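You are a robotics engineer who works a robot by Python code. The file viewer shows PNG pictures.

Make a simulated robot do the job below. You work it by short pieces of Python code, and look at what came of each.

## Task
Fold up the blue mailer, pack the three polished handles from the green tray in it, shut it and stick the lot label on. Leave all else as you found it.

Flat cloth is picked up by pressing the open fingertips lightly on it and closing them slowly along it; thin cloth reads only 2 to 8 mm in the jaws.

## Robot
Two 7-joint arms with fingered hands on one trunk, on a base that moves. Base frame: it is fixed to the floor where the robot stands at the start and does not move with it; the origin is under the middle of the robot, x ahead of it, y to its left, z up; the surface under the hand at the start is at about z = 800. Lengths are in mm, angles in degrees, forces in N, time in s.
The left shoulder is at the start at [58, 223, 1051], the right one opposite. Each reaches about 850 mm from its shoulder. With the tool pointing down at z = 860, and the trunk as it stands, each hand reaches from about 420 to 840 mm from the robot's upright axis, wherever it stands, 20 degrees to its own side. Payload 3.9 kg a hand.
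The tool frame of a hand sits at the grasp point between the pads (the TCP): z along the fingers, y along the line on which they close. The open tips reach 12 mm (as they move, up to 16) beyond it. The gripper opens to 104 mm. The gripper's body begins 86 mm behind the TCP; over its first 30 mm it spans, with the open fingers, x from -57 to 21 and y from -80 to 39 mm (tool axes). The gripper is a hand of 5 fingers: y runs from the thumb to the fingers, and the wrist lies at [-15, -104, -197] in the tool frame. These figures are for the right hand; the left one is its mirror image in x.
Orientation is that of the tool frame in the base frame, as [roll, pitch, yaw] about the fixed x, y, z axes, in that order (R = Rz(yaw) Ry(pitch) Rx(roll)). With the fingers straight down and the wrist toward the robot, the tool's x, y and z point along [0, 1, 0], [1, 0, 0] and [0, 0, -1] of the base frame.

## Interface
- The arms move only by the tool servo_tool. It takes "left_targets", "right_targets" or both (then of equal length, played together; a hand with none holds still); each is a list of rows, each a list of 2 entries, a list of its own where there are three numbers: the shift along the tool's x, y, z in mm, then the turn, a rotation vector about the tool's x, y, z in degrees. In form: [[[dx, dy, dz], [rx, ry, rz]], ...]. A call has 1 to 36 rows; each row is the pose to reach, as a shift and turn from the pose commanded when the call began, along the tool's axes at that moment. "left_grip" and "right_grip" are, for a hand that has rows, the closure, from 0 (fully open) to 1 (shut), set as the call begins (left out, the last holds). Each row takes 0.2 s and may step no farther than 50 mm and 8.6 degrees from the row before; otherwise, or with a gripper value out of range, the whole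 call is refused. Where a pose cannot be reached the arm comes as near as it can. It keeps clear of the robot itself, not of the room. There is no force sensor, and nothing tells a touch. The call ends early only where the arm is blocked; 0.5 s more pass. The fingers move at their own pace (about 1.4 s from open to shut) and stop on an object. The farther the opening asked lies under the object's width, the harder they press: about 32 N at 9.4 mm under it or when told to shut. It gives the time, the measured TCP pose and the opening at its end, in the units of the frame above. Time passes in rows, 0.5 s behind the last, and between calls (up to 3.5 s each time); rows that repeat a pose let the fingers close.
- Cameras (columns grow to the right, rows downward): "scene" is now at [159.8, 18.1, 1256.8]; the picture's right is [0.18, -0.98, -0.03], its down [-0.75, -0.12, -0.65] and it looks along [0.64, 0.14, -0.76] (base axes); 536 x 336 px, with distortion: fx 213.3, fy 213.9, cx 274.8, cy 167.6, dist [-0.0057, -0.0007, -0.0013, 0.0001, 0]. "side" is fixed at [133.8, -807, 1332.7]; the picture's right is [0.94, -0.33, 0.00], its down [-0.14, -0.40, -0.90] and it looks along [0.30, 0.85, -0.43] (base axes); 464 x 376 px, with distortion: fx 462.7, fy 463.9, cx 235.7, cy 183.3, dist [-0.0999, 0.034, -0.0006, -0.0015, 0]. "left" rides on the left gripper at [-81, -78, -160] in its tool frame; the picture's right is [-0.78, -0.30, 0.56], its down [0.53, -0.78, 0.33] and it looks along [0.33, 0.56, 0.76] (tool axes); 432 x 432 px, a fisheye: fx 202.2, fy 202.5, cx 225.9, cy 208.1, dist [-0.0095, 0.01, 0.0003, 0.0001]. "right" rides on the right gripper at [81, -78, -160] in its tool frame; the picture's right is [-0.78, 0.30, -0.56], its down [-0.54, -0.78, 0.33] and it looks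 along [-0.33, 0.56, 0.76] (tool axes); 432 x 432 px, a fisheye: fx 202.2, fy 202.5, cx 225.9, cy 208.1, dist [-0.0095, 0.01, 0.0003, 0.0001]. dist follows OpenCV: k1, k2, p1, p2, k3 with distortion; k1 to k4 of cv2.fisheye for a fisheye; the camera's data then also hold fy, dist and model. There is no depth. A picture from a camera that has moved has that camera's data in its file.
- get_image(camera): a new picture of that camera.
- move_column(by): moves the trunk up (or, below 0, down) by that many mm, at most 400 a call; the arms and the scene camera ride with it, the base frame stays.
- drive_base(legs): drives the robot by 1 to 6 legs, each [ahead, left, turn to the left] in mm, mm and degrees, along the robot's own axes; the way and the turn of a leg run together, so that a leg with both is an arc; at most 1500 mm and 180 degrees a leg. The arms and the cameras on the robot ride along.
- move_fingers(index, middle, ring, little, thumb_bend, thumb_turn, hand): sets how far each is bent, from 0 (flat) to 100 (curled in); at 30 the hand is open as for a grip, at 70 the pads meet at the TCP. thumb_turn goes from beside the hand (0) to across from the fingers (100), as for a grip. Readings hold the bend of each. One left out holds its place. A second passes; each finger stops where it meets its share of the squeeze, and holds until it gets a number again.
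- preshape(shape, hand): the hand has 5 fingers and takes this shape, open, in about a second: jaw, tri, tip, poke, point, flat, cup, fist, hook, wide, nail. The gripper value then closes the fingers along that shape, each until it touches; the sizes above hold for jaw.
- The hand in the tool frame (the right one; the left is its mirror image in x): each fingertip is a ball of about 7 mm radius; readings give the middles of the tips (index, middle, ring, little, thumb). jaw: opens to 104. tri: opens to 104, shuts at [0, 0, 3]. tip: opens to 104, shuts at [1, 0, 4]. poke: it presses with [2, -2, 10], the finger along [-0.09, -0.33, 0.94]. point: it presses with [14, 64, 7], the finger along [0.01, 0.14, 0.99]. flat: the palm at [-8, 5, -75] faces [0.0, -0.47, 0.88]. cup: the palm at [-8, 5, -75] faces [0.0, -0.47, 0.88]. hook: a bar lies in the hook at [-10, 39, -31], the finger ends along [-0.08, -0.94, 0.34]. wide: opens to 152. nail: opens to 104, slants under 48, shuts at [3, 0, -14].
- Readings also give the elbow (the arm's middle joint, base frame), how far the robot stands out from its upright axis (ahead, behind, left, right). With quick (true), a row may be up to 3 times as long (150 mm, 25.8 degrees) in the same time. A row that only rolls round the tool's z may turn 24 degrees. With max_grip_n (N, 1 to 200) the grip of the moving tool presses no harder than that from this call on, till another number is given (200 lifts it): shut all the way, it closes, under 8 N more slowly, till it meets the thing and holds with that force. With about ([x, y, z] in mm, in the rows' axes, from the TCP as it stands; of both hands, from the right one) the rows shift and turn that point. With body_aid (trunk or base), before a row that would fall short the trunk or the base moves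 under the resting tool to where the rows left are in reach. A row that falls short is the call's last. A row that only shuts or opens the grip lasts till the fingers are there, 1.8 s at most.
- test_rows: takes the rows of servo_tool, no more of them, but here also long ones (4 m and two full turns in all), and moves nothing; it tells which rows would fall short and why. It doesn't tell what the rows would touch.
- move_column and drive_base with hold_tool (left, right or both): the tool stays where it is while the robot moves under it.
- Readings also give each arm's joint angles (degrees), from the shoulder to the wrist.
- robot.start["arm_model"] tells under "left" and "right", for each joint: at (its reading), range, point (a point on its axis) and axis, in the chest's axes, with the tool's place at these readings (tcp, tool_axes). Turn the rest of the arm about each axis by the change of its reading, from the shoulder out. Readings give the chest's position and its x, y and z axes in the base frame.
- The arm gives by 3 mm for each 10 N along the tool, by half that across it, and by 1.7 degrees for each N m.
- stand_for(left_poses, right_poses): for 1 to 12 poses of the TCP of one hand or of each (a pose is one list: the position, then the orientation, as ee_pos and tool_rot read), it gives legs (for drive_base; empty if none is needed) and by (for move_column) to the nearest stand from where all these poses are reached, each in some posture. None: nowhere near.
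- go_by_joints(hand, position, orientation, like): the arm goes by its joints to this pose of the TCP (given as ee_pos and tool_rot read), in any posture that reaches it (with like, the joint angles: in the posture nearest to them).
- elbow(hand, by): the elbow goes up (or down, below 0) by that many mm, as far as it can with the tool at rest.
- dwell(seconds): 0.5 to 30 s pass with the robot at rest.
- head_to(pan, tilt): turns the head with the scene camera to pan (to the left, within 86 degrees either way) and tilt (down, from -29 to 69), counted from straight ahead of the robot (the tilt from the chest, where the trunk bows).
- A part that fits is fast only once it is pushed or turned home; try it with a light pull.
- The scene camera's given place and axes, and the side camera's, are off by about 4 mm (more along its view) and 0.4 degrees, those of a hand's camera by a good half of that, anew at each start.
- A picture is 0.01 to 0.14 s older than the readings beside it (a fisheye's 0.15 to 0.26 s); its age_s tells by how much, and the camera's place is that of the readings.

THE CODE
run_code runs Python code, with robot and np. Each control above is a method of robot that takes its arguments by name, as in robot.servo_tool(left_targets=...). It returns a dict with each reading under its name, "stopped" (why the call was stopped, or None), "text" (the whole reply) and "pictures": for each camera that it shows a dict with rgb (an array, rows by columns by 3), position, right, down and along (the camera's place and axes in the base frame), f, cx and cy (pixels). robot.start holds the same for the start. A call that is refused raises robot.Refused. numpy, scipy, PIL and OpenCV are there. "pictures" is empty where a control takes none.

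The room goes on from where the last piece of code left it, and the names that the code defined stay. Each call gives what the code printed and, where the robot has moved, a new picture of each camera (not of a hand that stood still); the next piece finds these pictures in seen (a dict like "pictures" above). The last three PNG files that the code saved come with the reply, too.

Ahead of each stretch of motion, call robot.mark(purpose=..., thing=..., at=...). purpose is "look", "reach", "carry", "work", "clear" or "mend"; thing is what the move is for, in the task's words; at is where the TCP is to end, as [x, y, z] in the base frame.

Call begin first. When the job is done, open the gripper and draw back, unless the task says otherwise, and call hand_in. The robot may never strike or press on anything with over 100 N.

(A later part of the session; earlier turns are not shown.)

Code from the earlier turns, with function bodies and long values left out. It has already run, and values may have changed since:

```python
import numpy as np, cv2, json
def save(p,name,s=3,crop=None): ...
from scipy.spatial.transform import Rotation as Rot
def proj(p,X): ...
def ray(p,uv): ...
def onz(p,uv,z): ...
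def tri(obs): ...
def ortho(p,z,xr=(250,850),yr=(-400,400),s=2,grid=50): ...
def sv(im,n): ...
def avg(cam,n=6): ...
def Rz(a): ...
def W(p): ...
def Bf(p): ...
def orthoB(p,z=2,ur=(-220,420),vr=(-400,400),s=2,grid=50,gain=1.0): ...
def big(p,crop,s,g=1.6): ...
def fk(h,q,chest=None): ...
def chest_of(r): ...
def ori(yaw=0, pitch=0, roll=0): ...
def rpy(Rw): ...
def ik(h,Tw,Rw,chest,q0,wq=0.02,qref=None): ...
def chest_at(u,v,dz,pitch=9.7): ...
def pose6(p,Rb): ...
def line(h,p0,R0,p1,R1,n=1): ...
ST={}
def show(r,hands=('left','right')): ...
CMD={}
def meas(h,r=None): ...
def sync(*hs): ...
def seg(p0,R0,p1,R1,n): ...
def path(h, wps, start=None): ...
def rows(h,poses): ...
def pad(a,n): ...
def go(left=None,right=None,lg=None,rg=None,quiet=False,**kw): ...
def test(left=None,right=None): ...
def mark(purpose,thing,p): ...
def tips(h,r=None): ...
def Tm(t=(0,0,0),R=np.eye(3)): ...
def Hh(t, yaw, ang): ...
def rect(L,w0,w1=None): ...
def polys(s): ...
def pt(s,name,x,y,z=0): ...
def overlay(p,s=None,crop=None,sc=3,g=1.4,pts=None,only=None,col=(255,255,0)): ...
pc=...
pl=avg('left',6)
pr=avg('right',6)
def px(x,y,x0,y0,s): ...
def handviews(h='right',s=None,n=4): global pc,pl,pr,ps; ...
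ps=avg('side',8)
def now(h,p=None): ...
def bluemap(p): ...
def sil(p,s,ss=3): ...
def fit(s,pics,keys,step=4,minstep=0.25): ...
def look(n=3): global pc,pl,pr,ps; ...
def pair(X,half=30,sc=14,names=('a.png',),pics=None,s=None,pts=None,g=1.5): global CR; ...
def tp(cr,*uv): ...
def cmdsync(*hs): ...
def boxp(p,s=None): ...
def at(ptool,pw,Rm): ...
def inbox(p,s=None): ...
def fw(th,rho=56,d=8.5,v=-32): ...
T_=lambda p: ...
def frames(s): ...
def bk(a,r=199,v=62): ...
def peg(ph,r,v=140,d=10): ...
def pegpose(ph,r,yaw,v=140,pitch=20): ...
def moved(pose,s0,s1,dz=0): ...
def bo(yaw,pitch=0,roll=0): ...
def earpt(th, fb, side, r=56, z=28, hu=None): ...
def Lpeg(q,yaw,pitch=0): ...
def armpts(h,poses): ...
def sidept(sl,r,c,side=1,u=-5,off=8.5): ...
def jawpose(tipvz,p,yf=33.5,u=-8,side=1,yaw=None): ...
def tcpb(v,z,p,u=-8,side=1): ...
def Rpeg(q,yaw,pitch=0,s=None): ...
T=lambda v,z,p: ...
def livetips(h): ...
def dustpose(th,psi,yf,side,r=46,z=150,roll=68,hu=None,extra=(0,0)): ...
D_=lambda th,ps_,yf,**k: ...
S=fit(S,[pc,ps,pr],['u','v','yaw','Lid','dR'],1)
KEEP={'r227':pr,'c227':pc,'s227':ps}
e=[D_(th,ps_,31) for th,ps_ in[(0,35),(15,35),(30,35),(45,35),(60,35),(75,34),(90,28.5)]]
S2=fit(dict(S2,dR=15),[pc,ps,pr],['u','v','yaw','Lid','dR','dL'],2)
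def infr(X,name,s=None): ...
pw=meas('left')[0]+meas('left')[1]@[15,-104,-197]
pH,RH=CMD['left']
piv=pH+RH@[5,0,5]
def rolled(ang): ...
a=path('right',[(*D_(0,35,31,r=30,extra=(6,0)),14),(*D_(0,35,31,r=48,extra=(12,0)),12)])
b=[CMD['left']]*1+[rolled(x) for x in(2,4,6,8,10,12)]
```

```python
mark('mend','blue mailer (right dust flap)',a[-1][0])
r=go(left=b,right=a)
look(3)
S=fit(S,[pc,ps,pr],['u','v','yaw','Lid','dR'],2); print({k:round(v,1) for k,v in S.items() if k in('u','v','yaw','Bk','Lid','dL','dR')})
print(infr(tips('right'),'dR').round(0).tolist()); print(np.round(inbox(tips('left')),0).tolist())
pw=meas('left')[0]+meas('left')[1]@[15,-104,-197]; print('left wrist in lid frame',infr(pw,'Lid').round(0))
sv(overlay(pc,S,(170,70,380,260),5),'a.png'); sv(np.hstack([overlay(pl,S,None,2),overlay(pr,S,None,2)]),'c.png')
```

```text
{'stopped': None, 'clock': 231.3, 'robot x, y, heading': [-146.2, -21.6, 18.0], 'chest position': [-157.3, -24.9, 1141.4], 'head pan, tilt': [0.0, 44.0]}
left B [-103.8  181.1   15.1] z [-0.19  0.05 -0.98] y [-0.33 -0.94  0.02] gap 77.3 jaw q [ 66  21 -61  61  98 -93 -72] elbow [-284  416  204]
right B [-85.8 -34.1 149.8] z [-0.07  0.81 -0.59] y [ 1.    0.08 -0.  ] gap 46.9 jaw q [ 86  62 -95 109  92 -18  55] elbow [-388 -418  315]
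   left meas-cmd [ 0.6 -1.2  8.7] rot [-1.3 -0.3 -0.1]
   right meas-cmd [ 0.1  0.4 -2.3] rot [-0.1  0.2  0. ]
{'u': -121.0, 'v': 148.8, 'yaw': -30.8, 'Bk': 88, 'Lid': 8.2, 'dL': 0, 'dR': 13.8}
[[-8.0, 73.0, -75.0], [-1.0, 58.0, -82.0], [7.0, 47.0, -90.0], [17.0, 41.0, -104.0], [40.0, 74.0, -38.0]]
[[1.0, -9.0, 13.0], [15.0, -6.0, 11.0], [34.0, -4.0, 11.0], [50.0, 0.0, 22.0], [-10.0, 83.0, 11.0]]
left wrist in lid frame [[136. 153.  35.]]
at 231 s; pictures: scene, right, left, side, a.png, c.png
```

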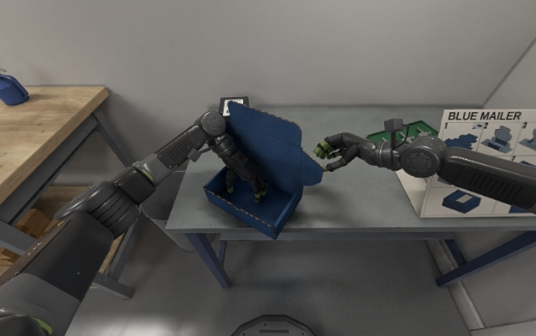

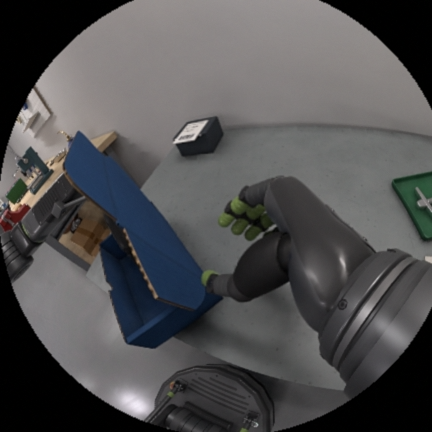

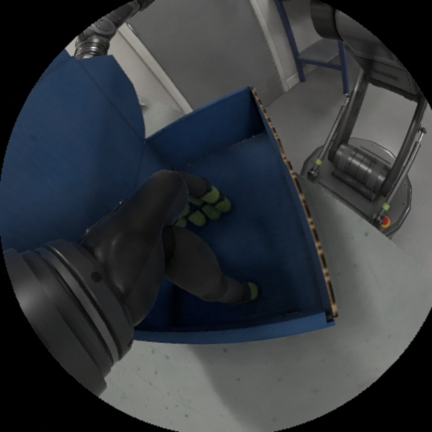

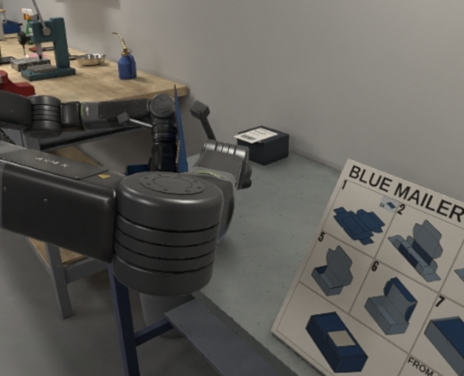

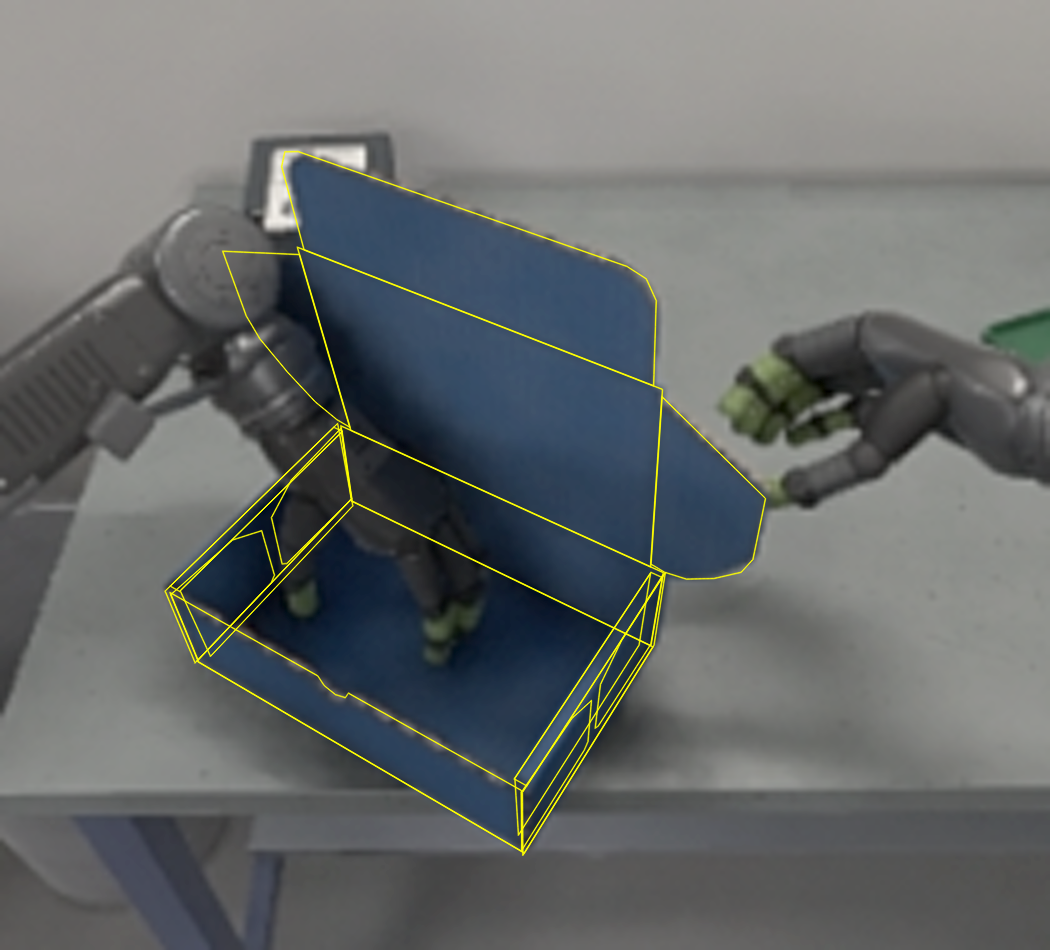

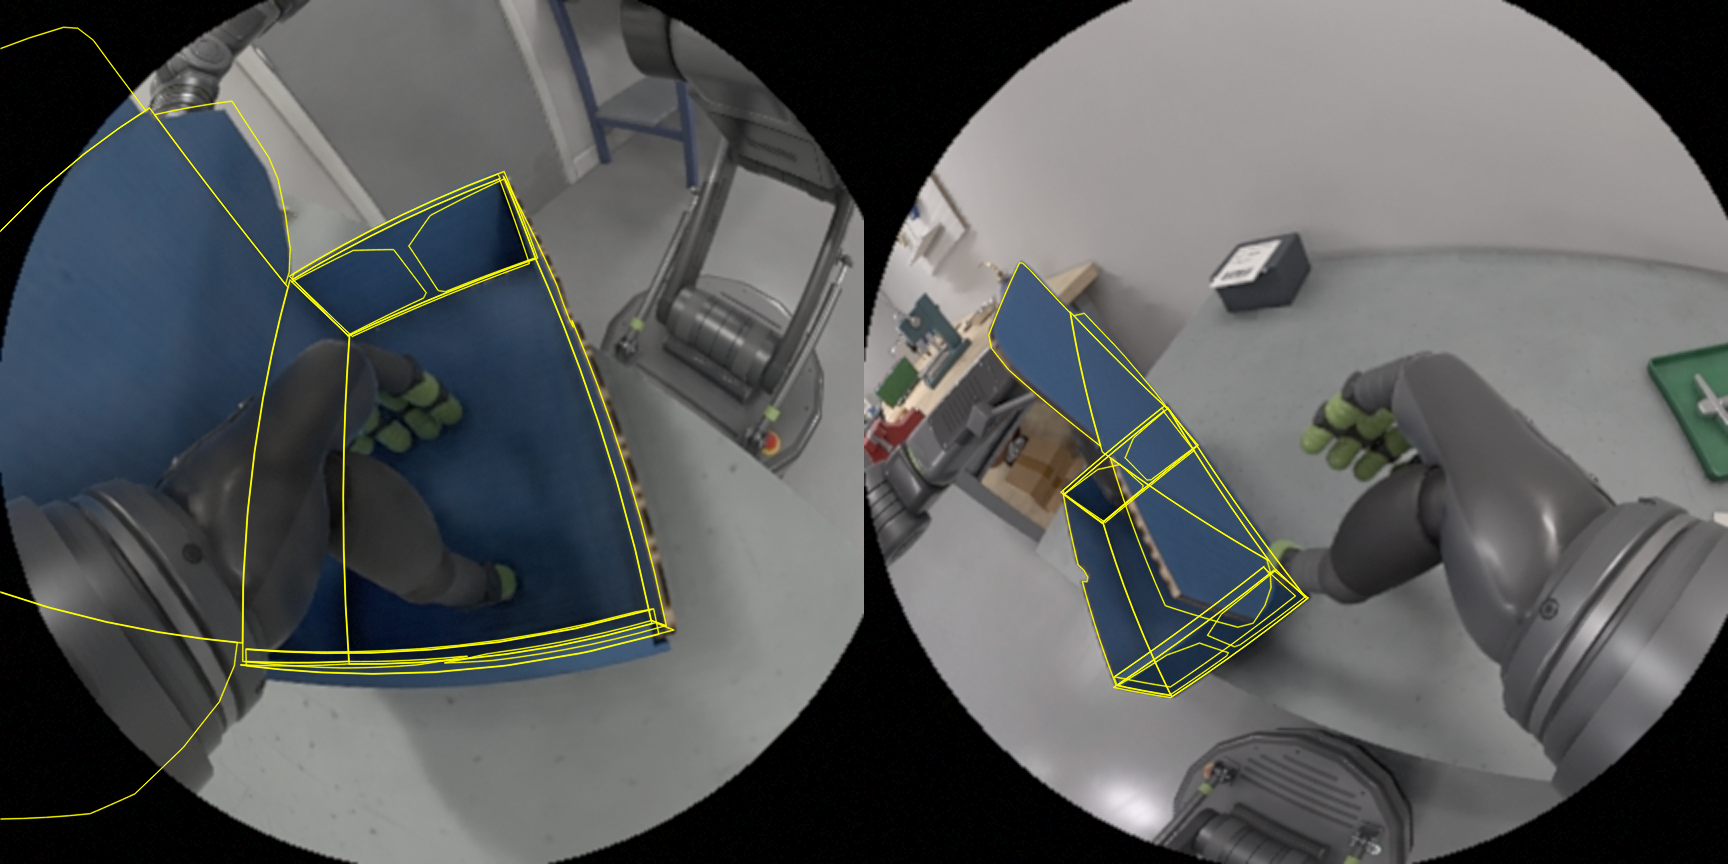

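```python
S.update(Lid=10,dR=9,v=149.5)
e=[D_(th,35,31,r=49) for th in (-5,8,20,32,44,55)]
mark('work','blue mailer (right dust flap)',e[-1][0])
r=go(right=e)
look(3)
S2=fit(dict(S,dR=50),[pc,ps,pr],['u','v','yaw','Lid','dR'],2); print({k:round(v,1) for k,v in S2.items() if k in('u','v','yaw','Bk','Lid','dL','dR')})
print(infr(tips('right'),'dR',S2).round(0).tolist())
sv(overlay(pc,S2,(170,70,380,260),5),'a.png'); sv(np.hstack([overlay(pl,S2,None,2),overlay(pr,S2,None,2)]),'c.png')
```

```text
{'stopped': None, 'clock': 233.0, 'robot x, y, heading': [-146.2, -21.6, 18.0], 'chest position': [-157.4, -24.9, 1141.4], 'head pan, tilt': [0.0, 44.0]}
right B [-134.8    8.4  151.3] z [-0.06  0.81 -0.59] y [ 1.    0.07 -0.  ] gap 48.6 jaw q [ 79  62 -89 121  57 -23  90] elbow [-392 -415  295]
   right meas-cmd [-0.2 -2.4 -0.8] rot [-0.1  0.1  0. ]
{'u': -121.5, 'v': 148.5, 'yaw': -30.7, 'Bk': 88, 'Lid': 10, 'dL': 0, 'dR': 58.2}
[[-13.0, 81.0, -6.0], [-12.0, 66.0, -16.0], [-12.0, 55.0, -26.0], [-15.0, 48.0, -44.0], [51.0, 83.0, -14.0]]
at 233 s; pictures: scene, right, side, a.png, c.png
```

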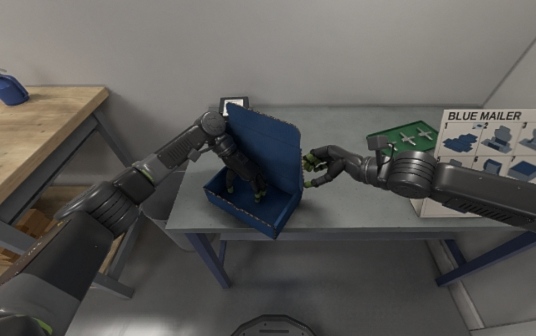

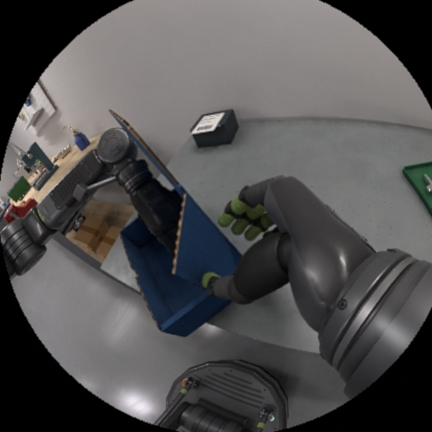

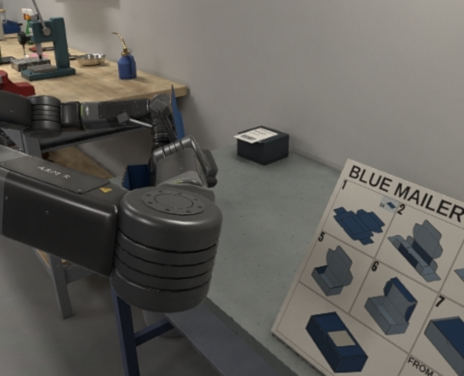

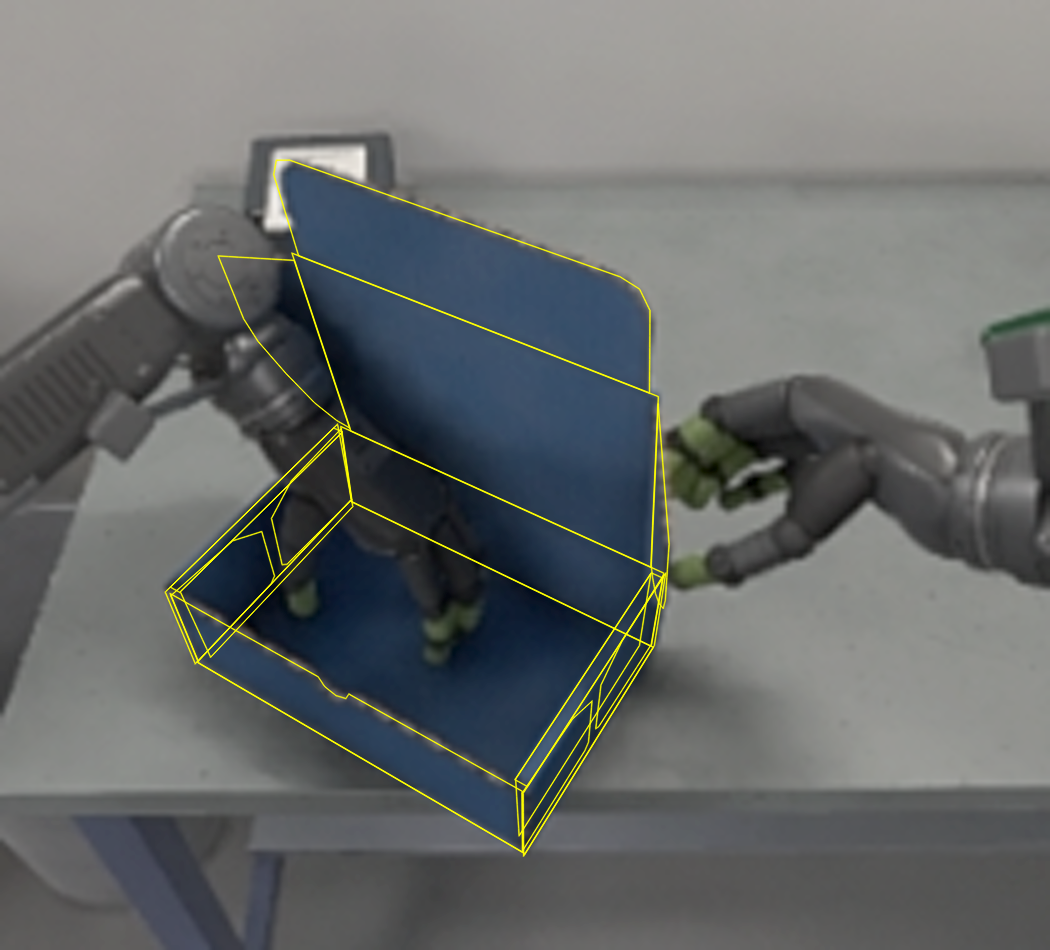

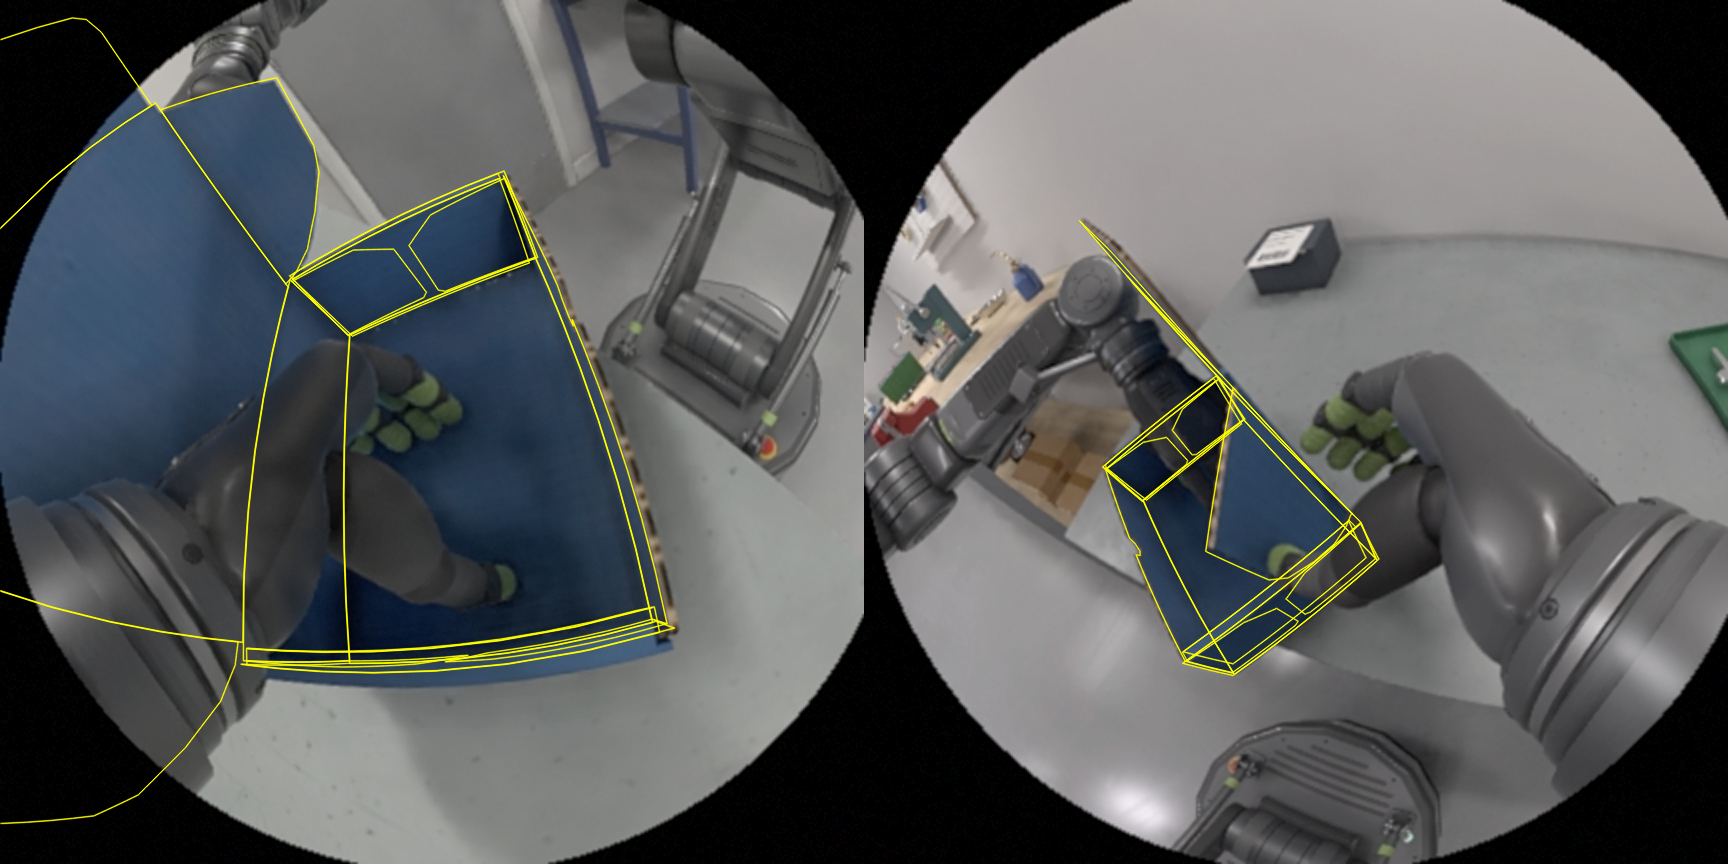

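```python
S.update(Lid=9,v=149)
e=[D_(th,ps_,31,r=r_) for th,ps_,r_ in[(67,35,48),(79,33,47),(91,28,46)]]
e2=[D_(th,ps_,yf) for th,ps_,yf in[(102,22,29),(113,16,27),(123,10,25.5),(132,5,24.3)]]
test(right=e+e2)
mark('work','blue mailer (right dust flap)',e2[-1][0])
r=go(right=e,quiet=True)
r=go(right=e2+[e2[-1]],rg=0.68)
look(3)
S2=fit(dict(S,dR=125),[pc,ps,pr],['u','v','yaw','Lid'],2); print({k:round(v,1) for k,v in S2.items() if k in('u','v','yaw','Bk','Lid','dL','dR')})
print(infr(tips('right'),'Lid',S2).round(0).tolist())
sv(overlay(pc,S2,(170,70,380,260),5),'a.png'); sv(np.hstack([overlay(pl,S2,None,2),overlay(pr,S2,None,2)]),'c.png')
```

```text
every row is in reach
right fingertips at the last pose, as now bent (base frame): [[345.0, 92.0, 954.0], [345.0, 81.0, 939.0], [343.0, 69.0, 929.0], [342.0, 50.0, 924.0], [282.0, 96.0, 949.0]]
{'stopped': None, 'clock': 235.6, 'robot x, y, heading': [-146.2, -21.6, 18.0], 'chest position': [-156.8, -25.0, 1139.6], 'head pan, tilt': [0.0, 44.0]}
right B [-115.5   48.3  151.9] z [ 0.36  0.73 -0.59] y [ 0.9  -0.44  0.  ] gap 29.8 jaw q [ 64  44 -76 131  14 -70 135] elbow [-336 -352  220]
   right meas-cmd [ 1.9 -2.3 -0.2] rot [-0.2 -0.1 -0.2]
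{'u': -122.8, 'v': 150.0, 'yaw': -31.5, 'Bk': 88, 'Lid': 10.0, 'dL': 0, 'dR': 125}
[[82.0, -75.0, -13.0], [68.0, -84.0, -12.0], [58.0, -97.0, -13.0], [53.0, -115.0, -10.0], [83.0, -84.0, 27.0]]
at 236 s; pictures: scene, right, side, a.png, c.png
```

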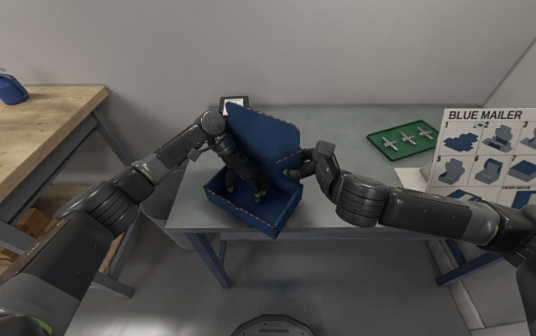

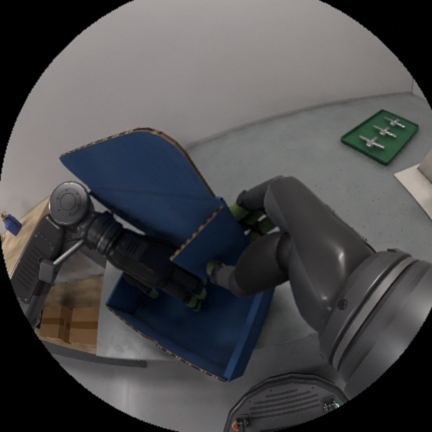

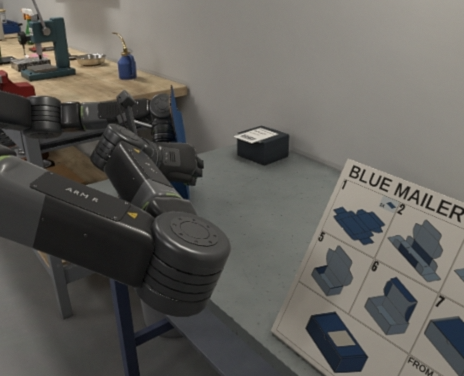

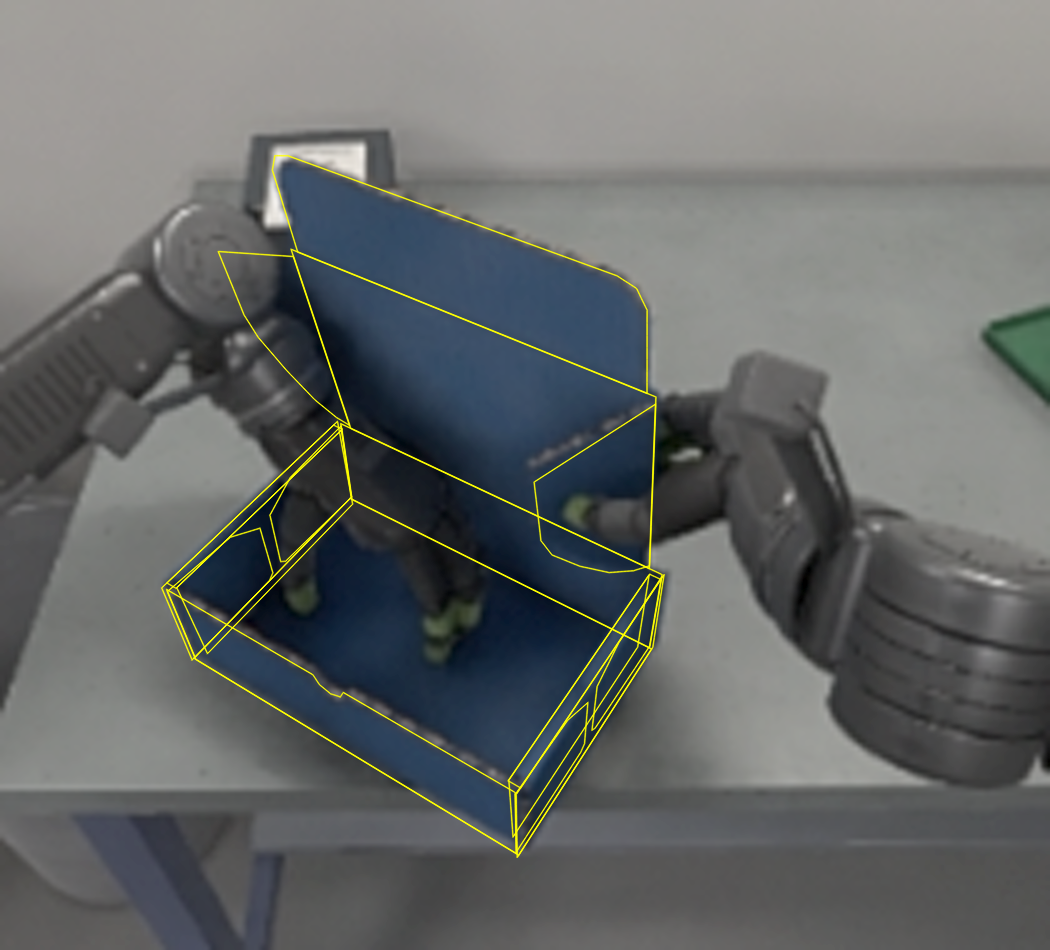

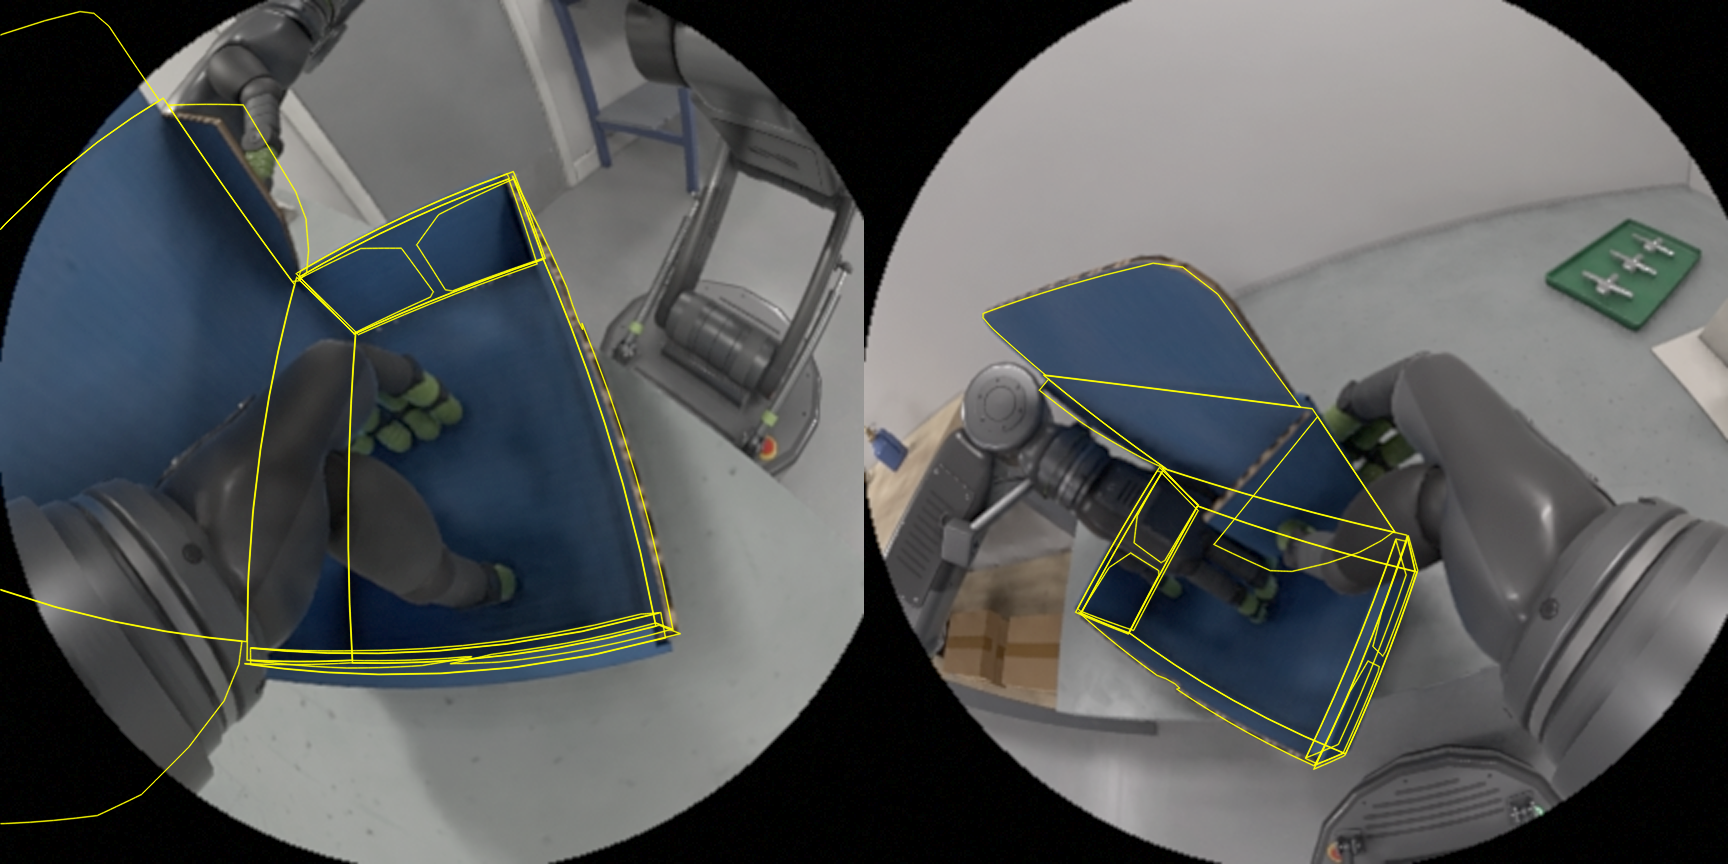

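```python
S.update(u=-122,v=149.5,yaw=-31.2,Lid=9,dR=137)
look(6); KEEP['r236']=pr; KEEP['c236']=pc
cr=pair([166,-428,10],half=48,sc=9,pics=[pc,pr],g=1.2)
sv(orthoB(pc,8,(40,320),(-600,-260),3),'b.png'); sv(orthoB(pr,8,(40,320),(-600,-260),3),'c.png')
print({k:ST[k] for k in ('trunk travel left (down, up)','stands out','chest position','chest axes')})
```

```text
{'trunk travel left (down, up)': [-255.0, 136.0], 'stands out': [632.0, 392.0, 406.0, 509.0], 'chest position': [-156.8, -25.0, 1139.6], 'chest axes': [[0.949, 0.3079, -0.0679], [-0.3086, 0.9512, 0.0008], [0.0648, 0.0202, 0.9977]]}
at 236 s; pictures: a.png, b.png, c.png
```

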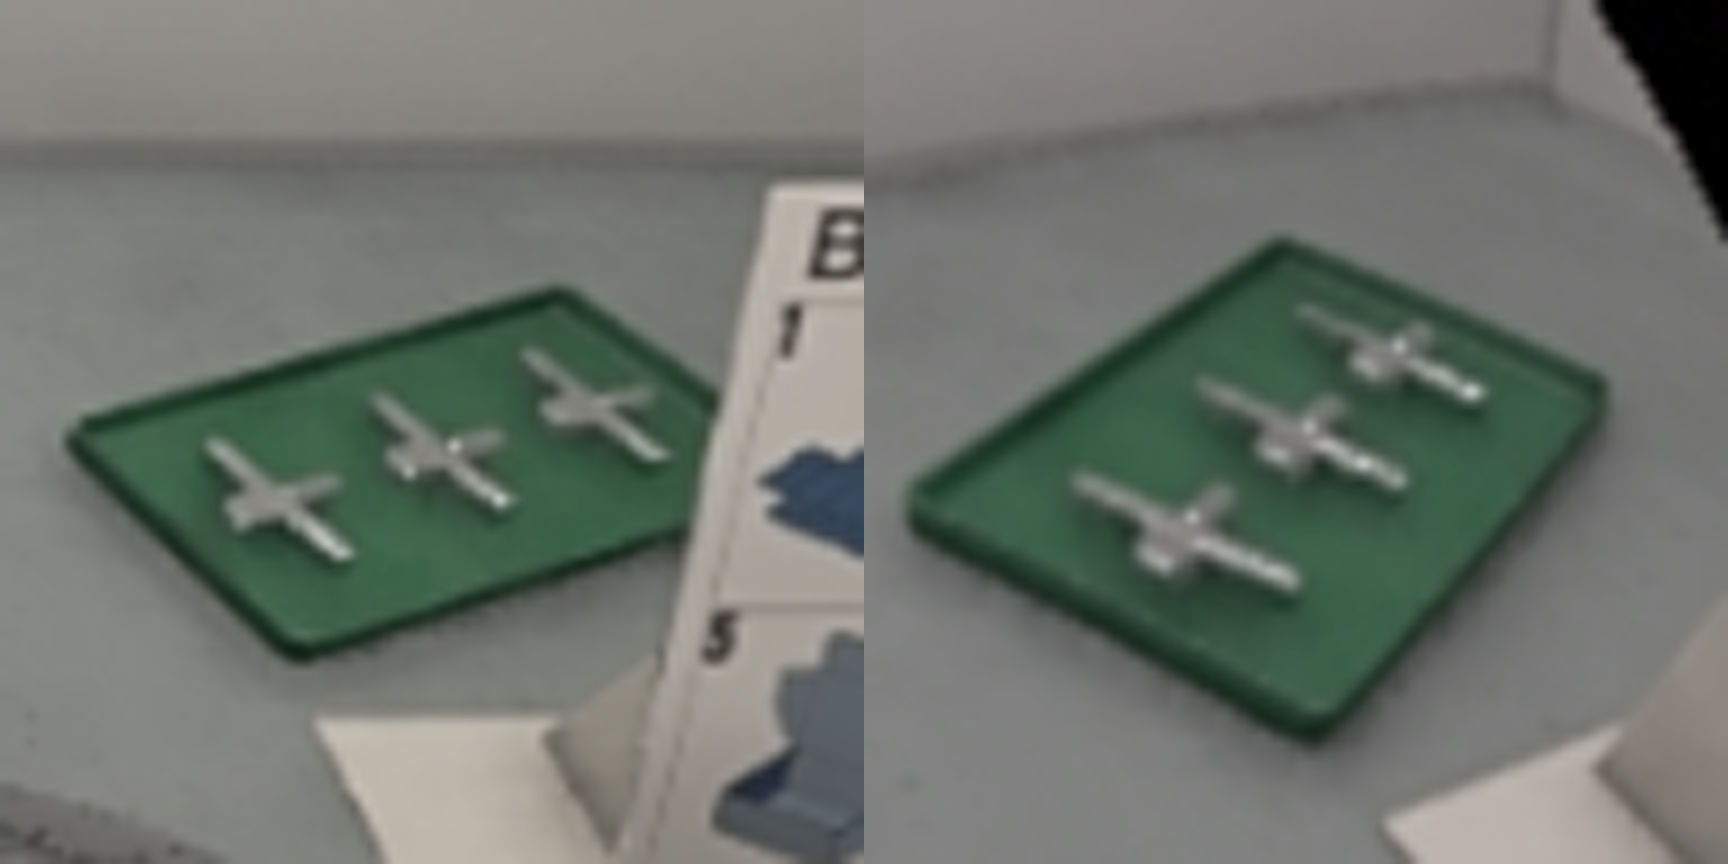

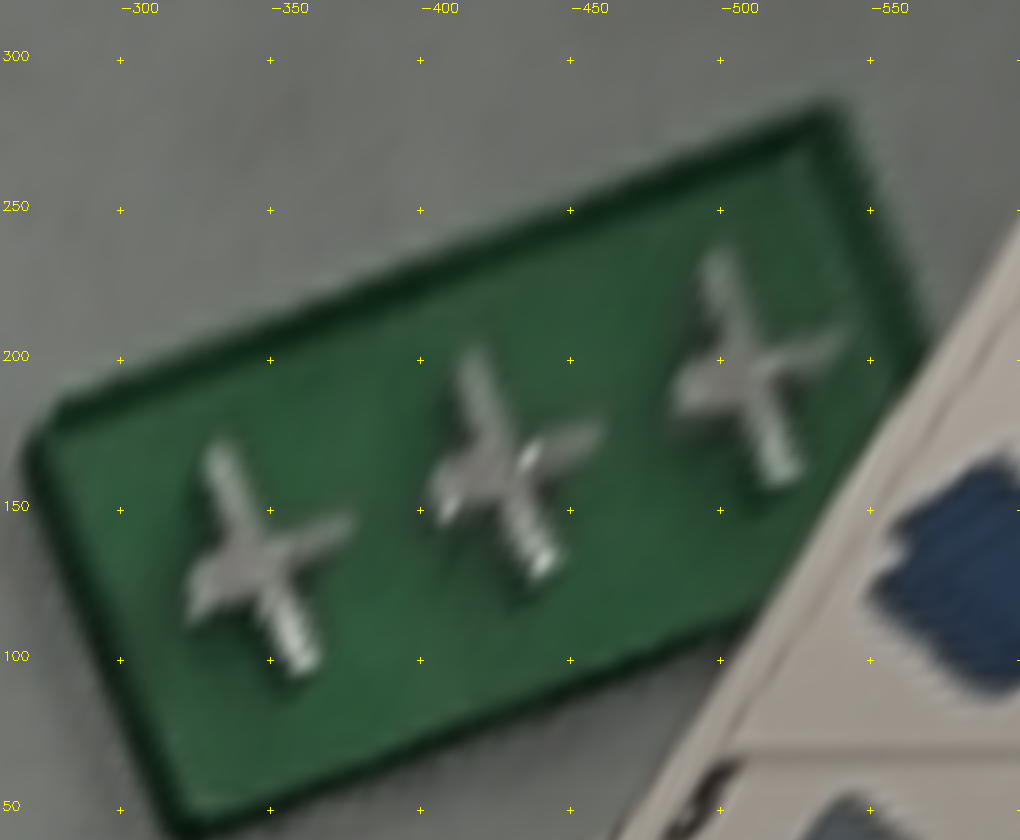

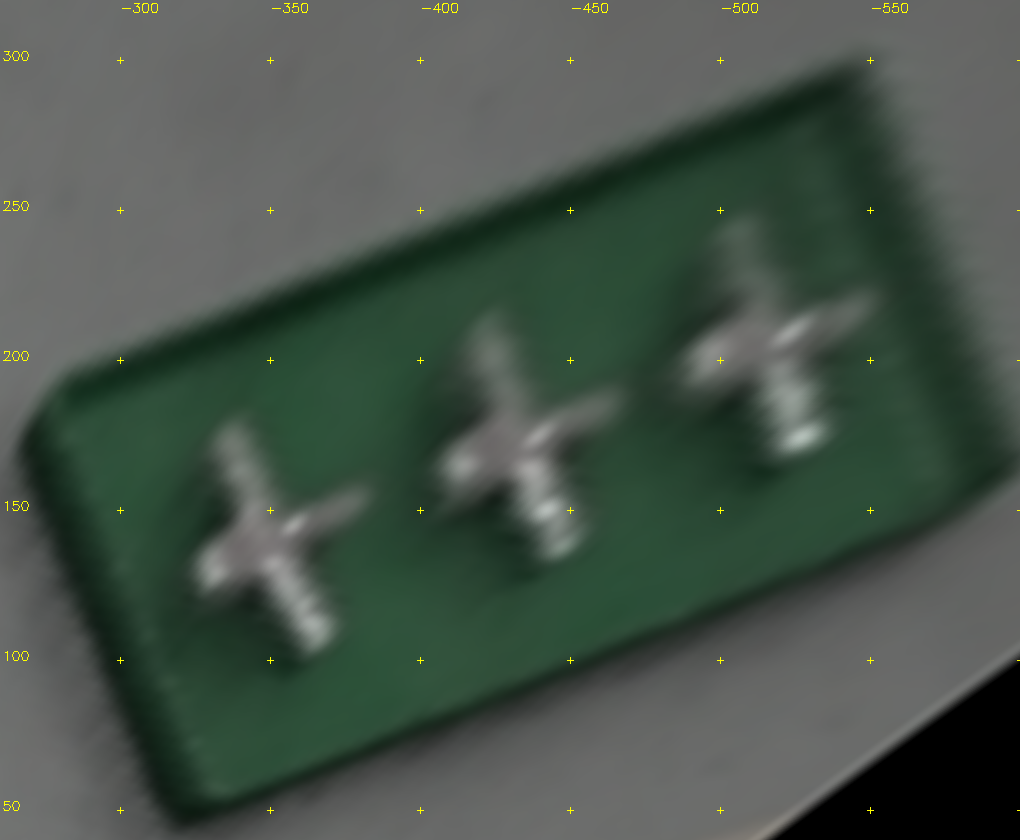

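```python
a=[D_(th,ps_,31) for th,ps_ in[(124,8),(110,14),(95,19),(82,22)]]
a+=path('right',[(*D_(82,24,31,extra=(-4,45)),24),(np.array([-215,-50,145.]),ori(15,0,8),30)],start=a[-1])
b=[CMD['left']]*5+path('left',[(boxp([-12,36,30]),bo(-80,0,-6),12,4),(boxp([-16,38,93]),bo(-84),22),(boxp([-18,105,95]),bo(-90),25),(boxp([-18,114,70]),None,14),(boxp([-18,114,40]),None,15)])
print(len(a),len(b)); test(left=b,right=a); armpts('right',a[::3]+a[-1:])
mark('clear','blue mailer (right dust flap)',a[-1][0])
r=go(right=a[:5],rg=0.5,quiet=True)
mark('reach','blue mailer (left wall)',b[-1][0])
r=go(left=b[5:],right=a[5:])
look(3); S['dR']=97
S=fit(S,[pc,ps,pl,pr],['u','v','yaw','Lid','dL'],2); print({k:round(v,1) for k,v in S.items() if k in('u','v','yaw','Bk','Lid','dL','dR')})
print(np.round(inbox(tips('left')),0).tolist())
sv(overlay(pc,S,(170,70,380,260),5),'a.png'); sv(np.hstack([overlay(pl,S,None,2),overlay(pr,S,None,2)]),'c.png')
```

```text
13 18
every row is in reach
left fingertips at the last pose, as now bent (base frame): [[272.0, 254.0, 836.0], [287.0, 252.0, 837.0], [304.0, 245.0, 840.0], [319.0, 241.0, 855.0], [301.0, 343.0, 837.0]]
right fingertips at the last pose, as now bent (base frame): [[266.0, -19.0, 941.0], [276.0, -33.0, 939.0], [285.0, -46.0, 941.0], [291.0, -62.0, 951.0], [235.0, -47.0, 942.0]]
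[ 65  46 -76 131  16 -66 133] err 0.0 elbow [-346. -362.  224.] wrist [-280.  -68.  256.]
[ 68  57 -78 129  28 -43 119] err 0.0 elbow [-381. -404.  256.] wrist [-264. -124.  256.]
[ 73  67 -81 134  39 -39 106] err 0.0 elbow [-422. -434.  287.] wrist [-286. -163.  271.]
[ 83  65 -84 137  53 -54  85] err 0.0 elbow [-406. -429.  309.] wrist [-292. -148.  311.]
[ 91  60 -87 140  58 -71  73] err 0.0 elbow [-376. -412.  329.] wrist [-305. -118.  338.]
[ 91  60 -87 140  58 -71  73] err 0.0 elbow [-376. -412.  329.] wrist [-305. -118.  338.]
{'stopped': None, 'clock': 240.8, 'robot x, y, heading': [-146.2, -21.6, 18.0], 'chest position': [-154.4, -24.3, 1140.0], 'head pan, tilt': [0.0, 44.0]}
left B [-76.9 254.7  39.2] z [ 0.01 -0.   -1.  ] y [-0.52 -0.85 -0.  ] gap 78.5 jaw q [ 68  28 -57  63  98 -98 -91] elbow [-294  452  218]
right B [-214.7  -50.9  144.5] z [-0.04  0.13 -0.99] y [ 0.97  0.25 -0.  ] gap 52.7 jaw q [ 92  60 -88 140  58 -70  74] elbow [-378 -410  332]
   left meas-cmd [ 1.4 -1.7 -0.8] rot [-0.1 -0.3 -0.2]
   right meas-cmd [ 0.3 -0.9 -0.5] rot [-0.   0.  -0.3]
{'u': -118.5, 'v': 149.5, 'yaw': -30.9, 'Bk': 88, 'Lid': 9, 'dL': 2.5, 'dR': 97}
[[-25.0, 67.0, 35.0], [-8.0, 66.0, 35.0], [9.0, 64.0, 39.0], [23.0, 65.0, 54.0], [-18.0, 159.0, 36.0]]
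at 241 s; pictures: scene, right, left, side, a.png, c.png
```

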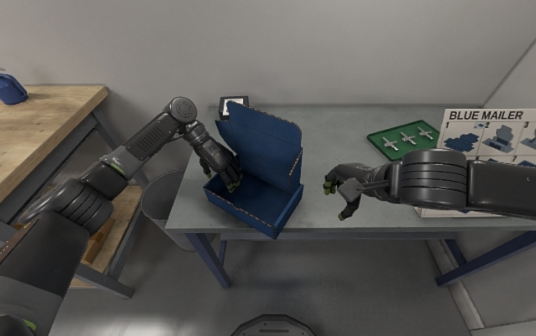

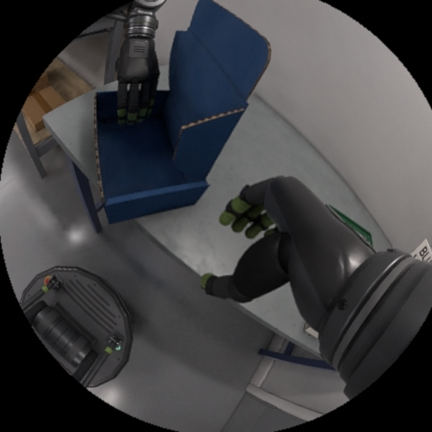

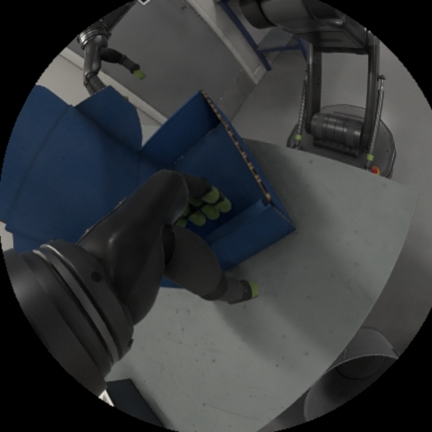

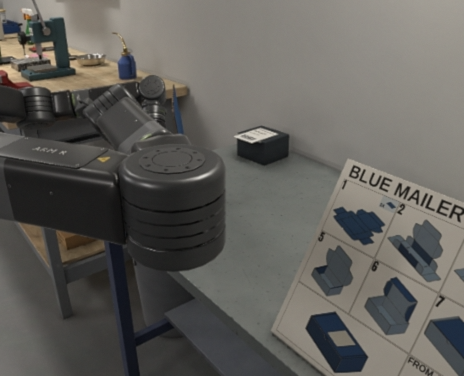

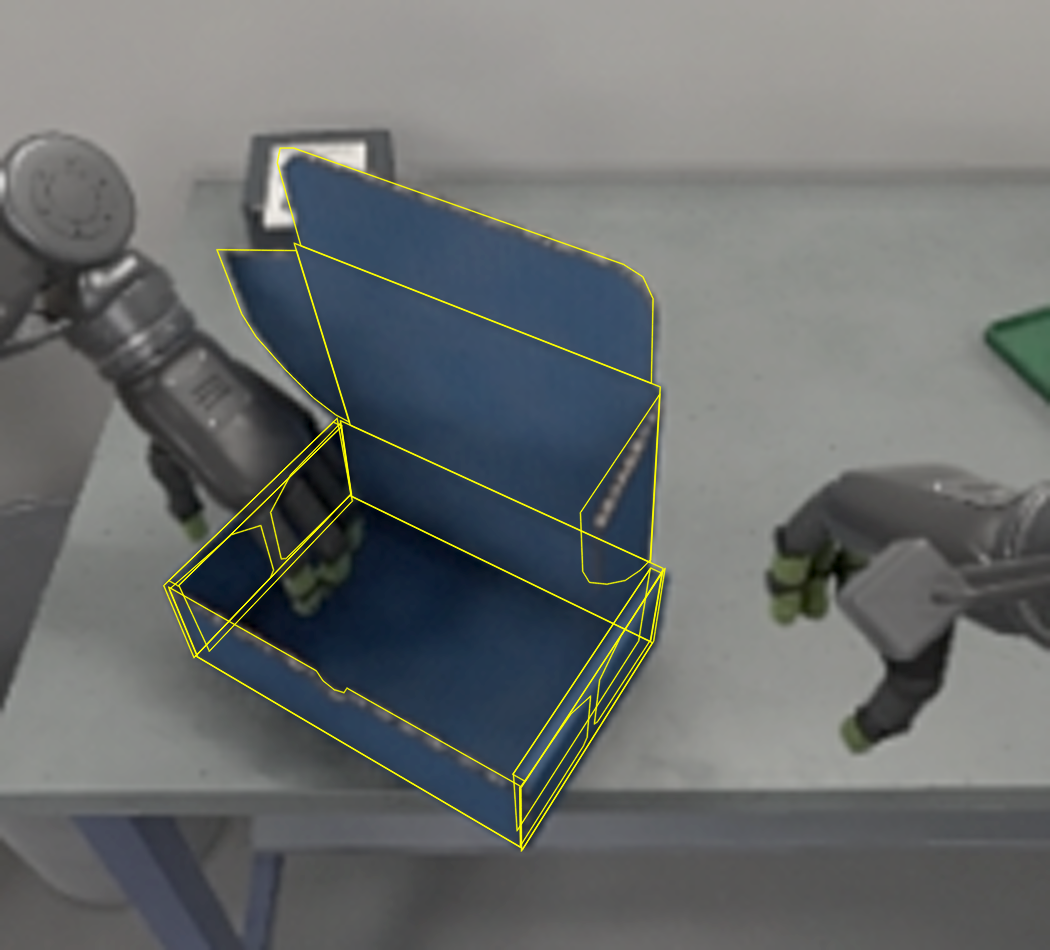

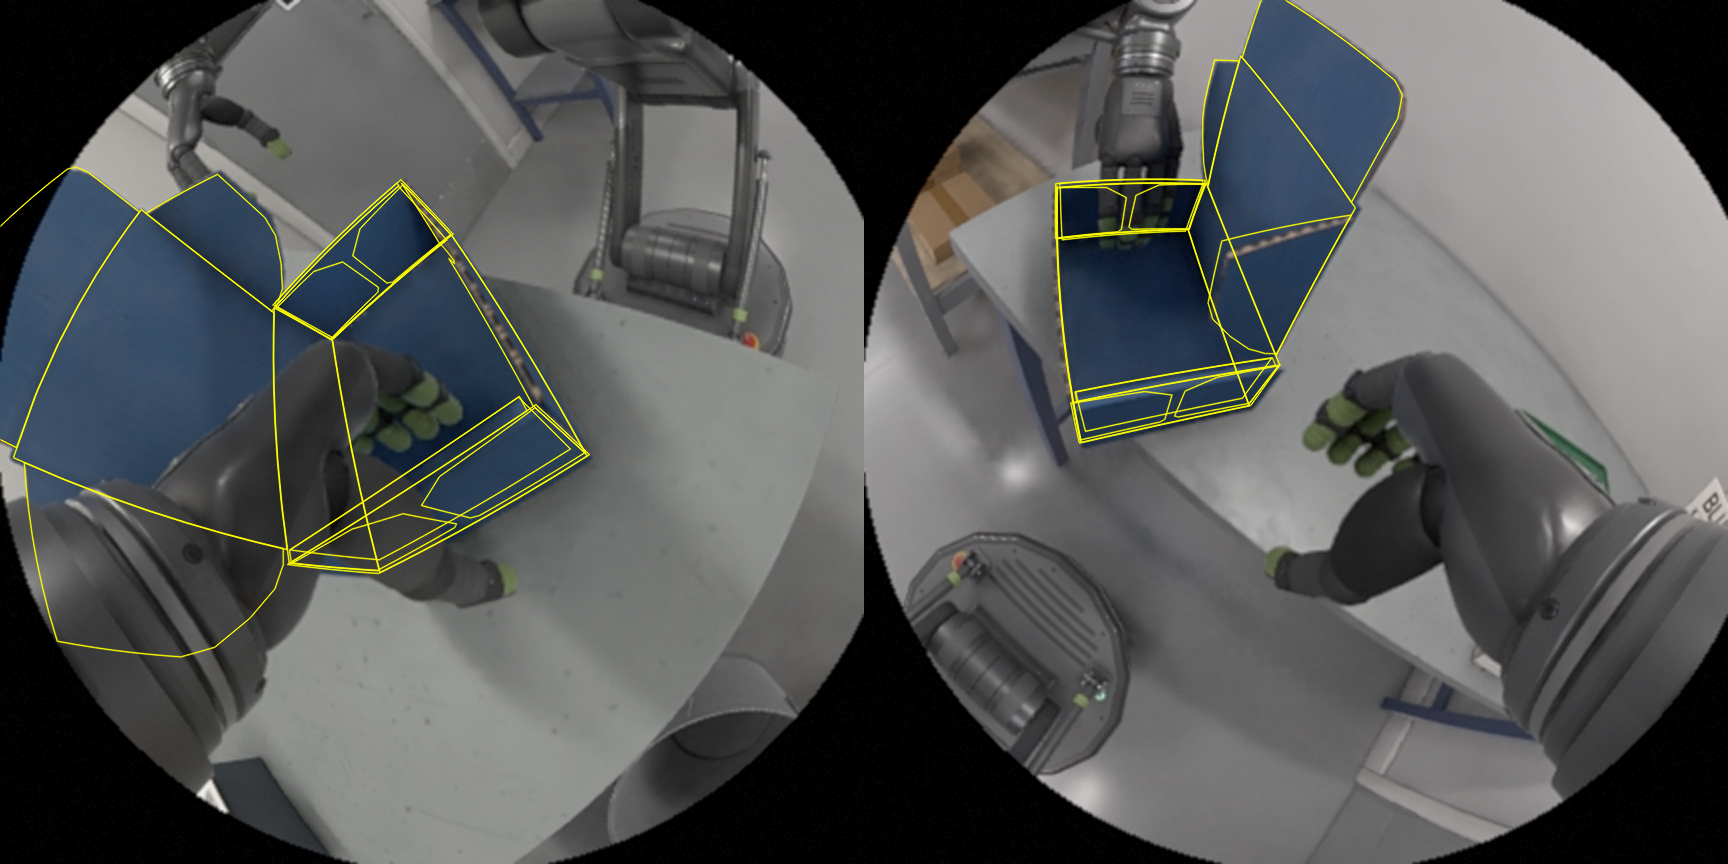

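```python
S.update(u=-120,v=148.5,yaw=-31,dR=89,dL=1)
S3=dict(S,u=-68,v=195,yaw=14)
p0=(CMD['left'][0]+[0,0,0],CMD['left'][1])
pL,RL=moved(p0,S,S3,dz=1); print(pL)
b=path('left',[(pL,RL,12,4)]); print(len(b)); test(left=b)
mark('carry','blue mailer',pL)
r=go(left=[CMD['left']],lg=1.0,max_grip_n=28,quiet=True); print(ST['left_finger_gap'])
r=go(left=b)
look(3)
S=fit(S3,[pc,ps,pl,pr],['u','v','yaw','Lid'],2); print({k:round(v,1) for k,v in S.items() if k in('u','v','yaw','Bk','Lid','dL','dR')})
sv(overlay(pc,S,(140,40,380,260),4),'a.png'); sv(overlay(ps,S,(80,60,340,300),3),'b.png'); sv(np.hstack([overlay(pl,S,None,2),overlay(pr,S,None,2)]),'c.png')
```

```text
[-114.79455155  300.70859889   41.        ]
12
every row is in reach
left fingertips at the last pose, as now bent (base frame): [[259.0, 286.0, 837.0], [274.0, 294.0, 837.0], [289.0, 302.0, 841.0], [301.0, 310.0, 856.0], [216.0, 368.0, 838.0]]
1.9
{'stopped': None, 'clock': 246.8, 'robot x, y, heading': [-146.2, -21.6, 18.0], 'chest position': [-155.6, -23.2, 1139.0], 'head pan, tilt': [0.0, 44.0]}
left B [-114.3  301.7   41.6] z [-0.   -0.01 -1.  ] y [ 0.23 -0.97  0.01] gap 0.1 jaw q [ 54  51 -50  94  93 -71 -46] elbow [-387  557  207]
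   left meas-cmd [0.5 1.  0.6] rot [-0.3  0.  -0.3]
{'u': -55.0, 'v': 204.0, 'yaw': 21.8, 'Bk': 88, 'Lid': 9, 'dL': 1, 'dR': 89}
at 247 s; pictures: scene, left, side, a.png, b.png, c.png
```

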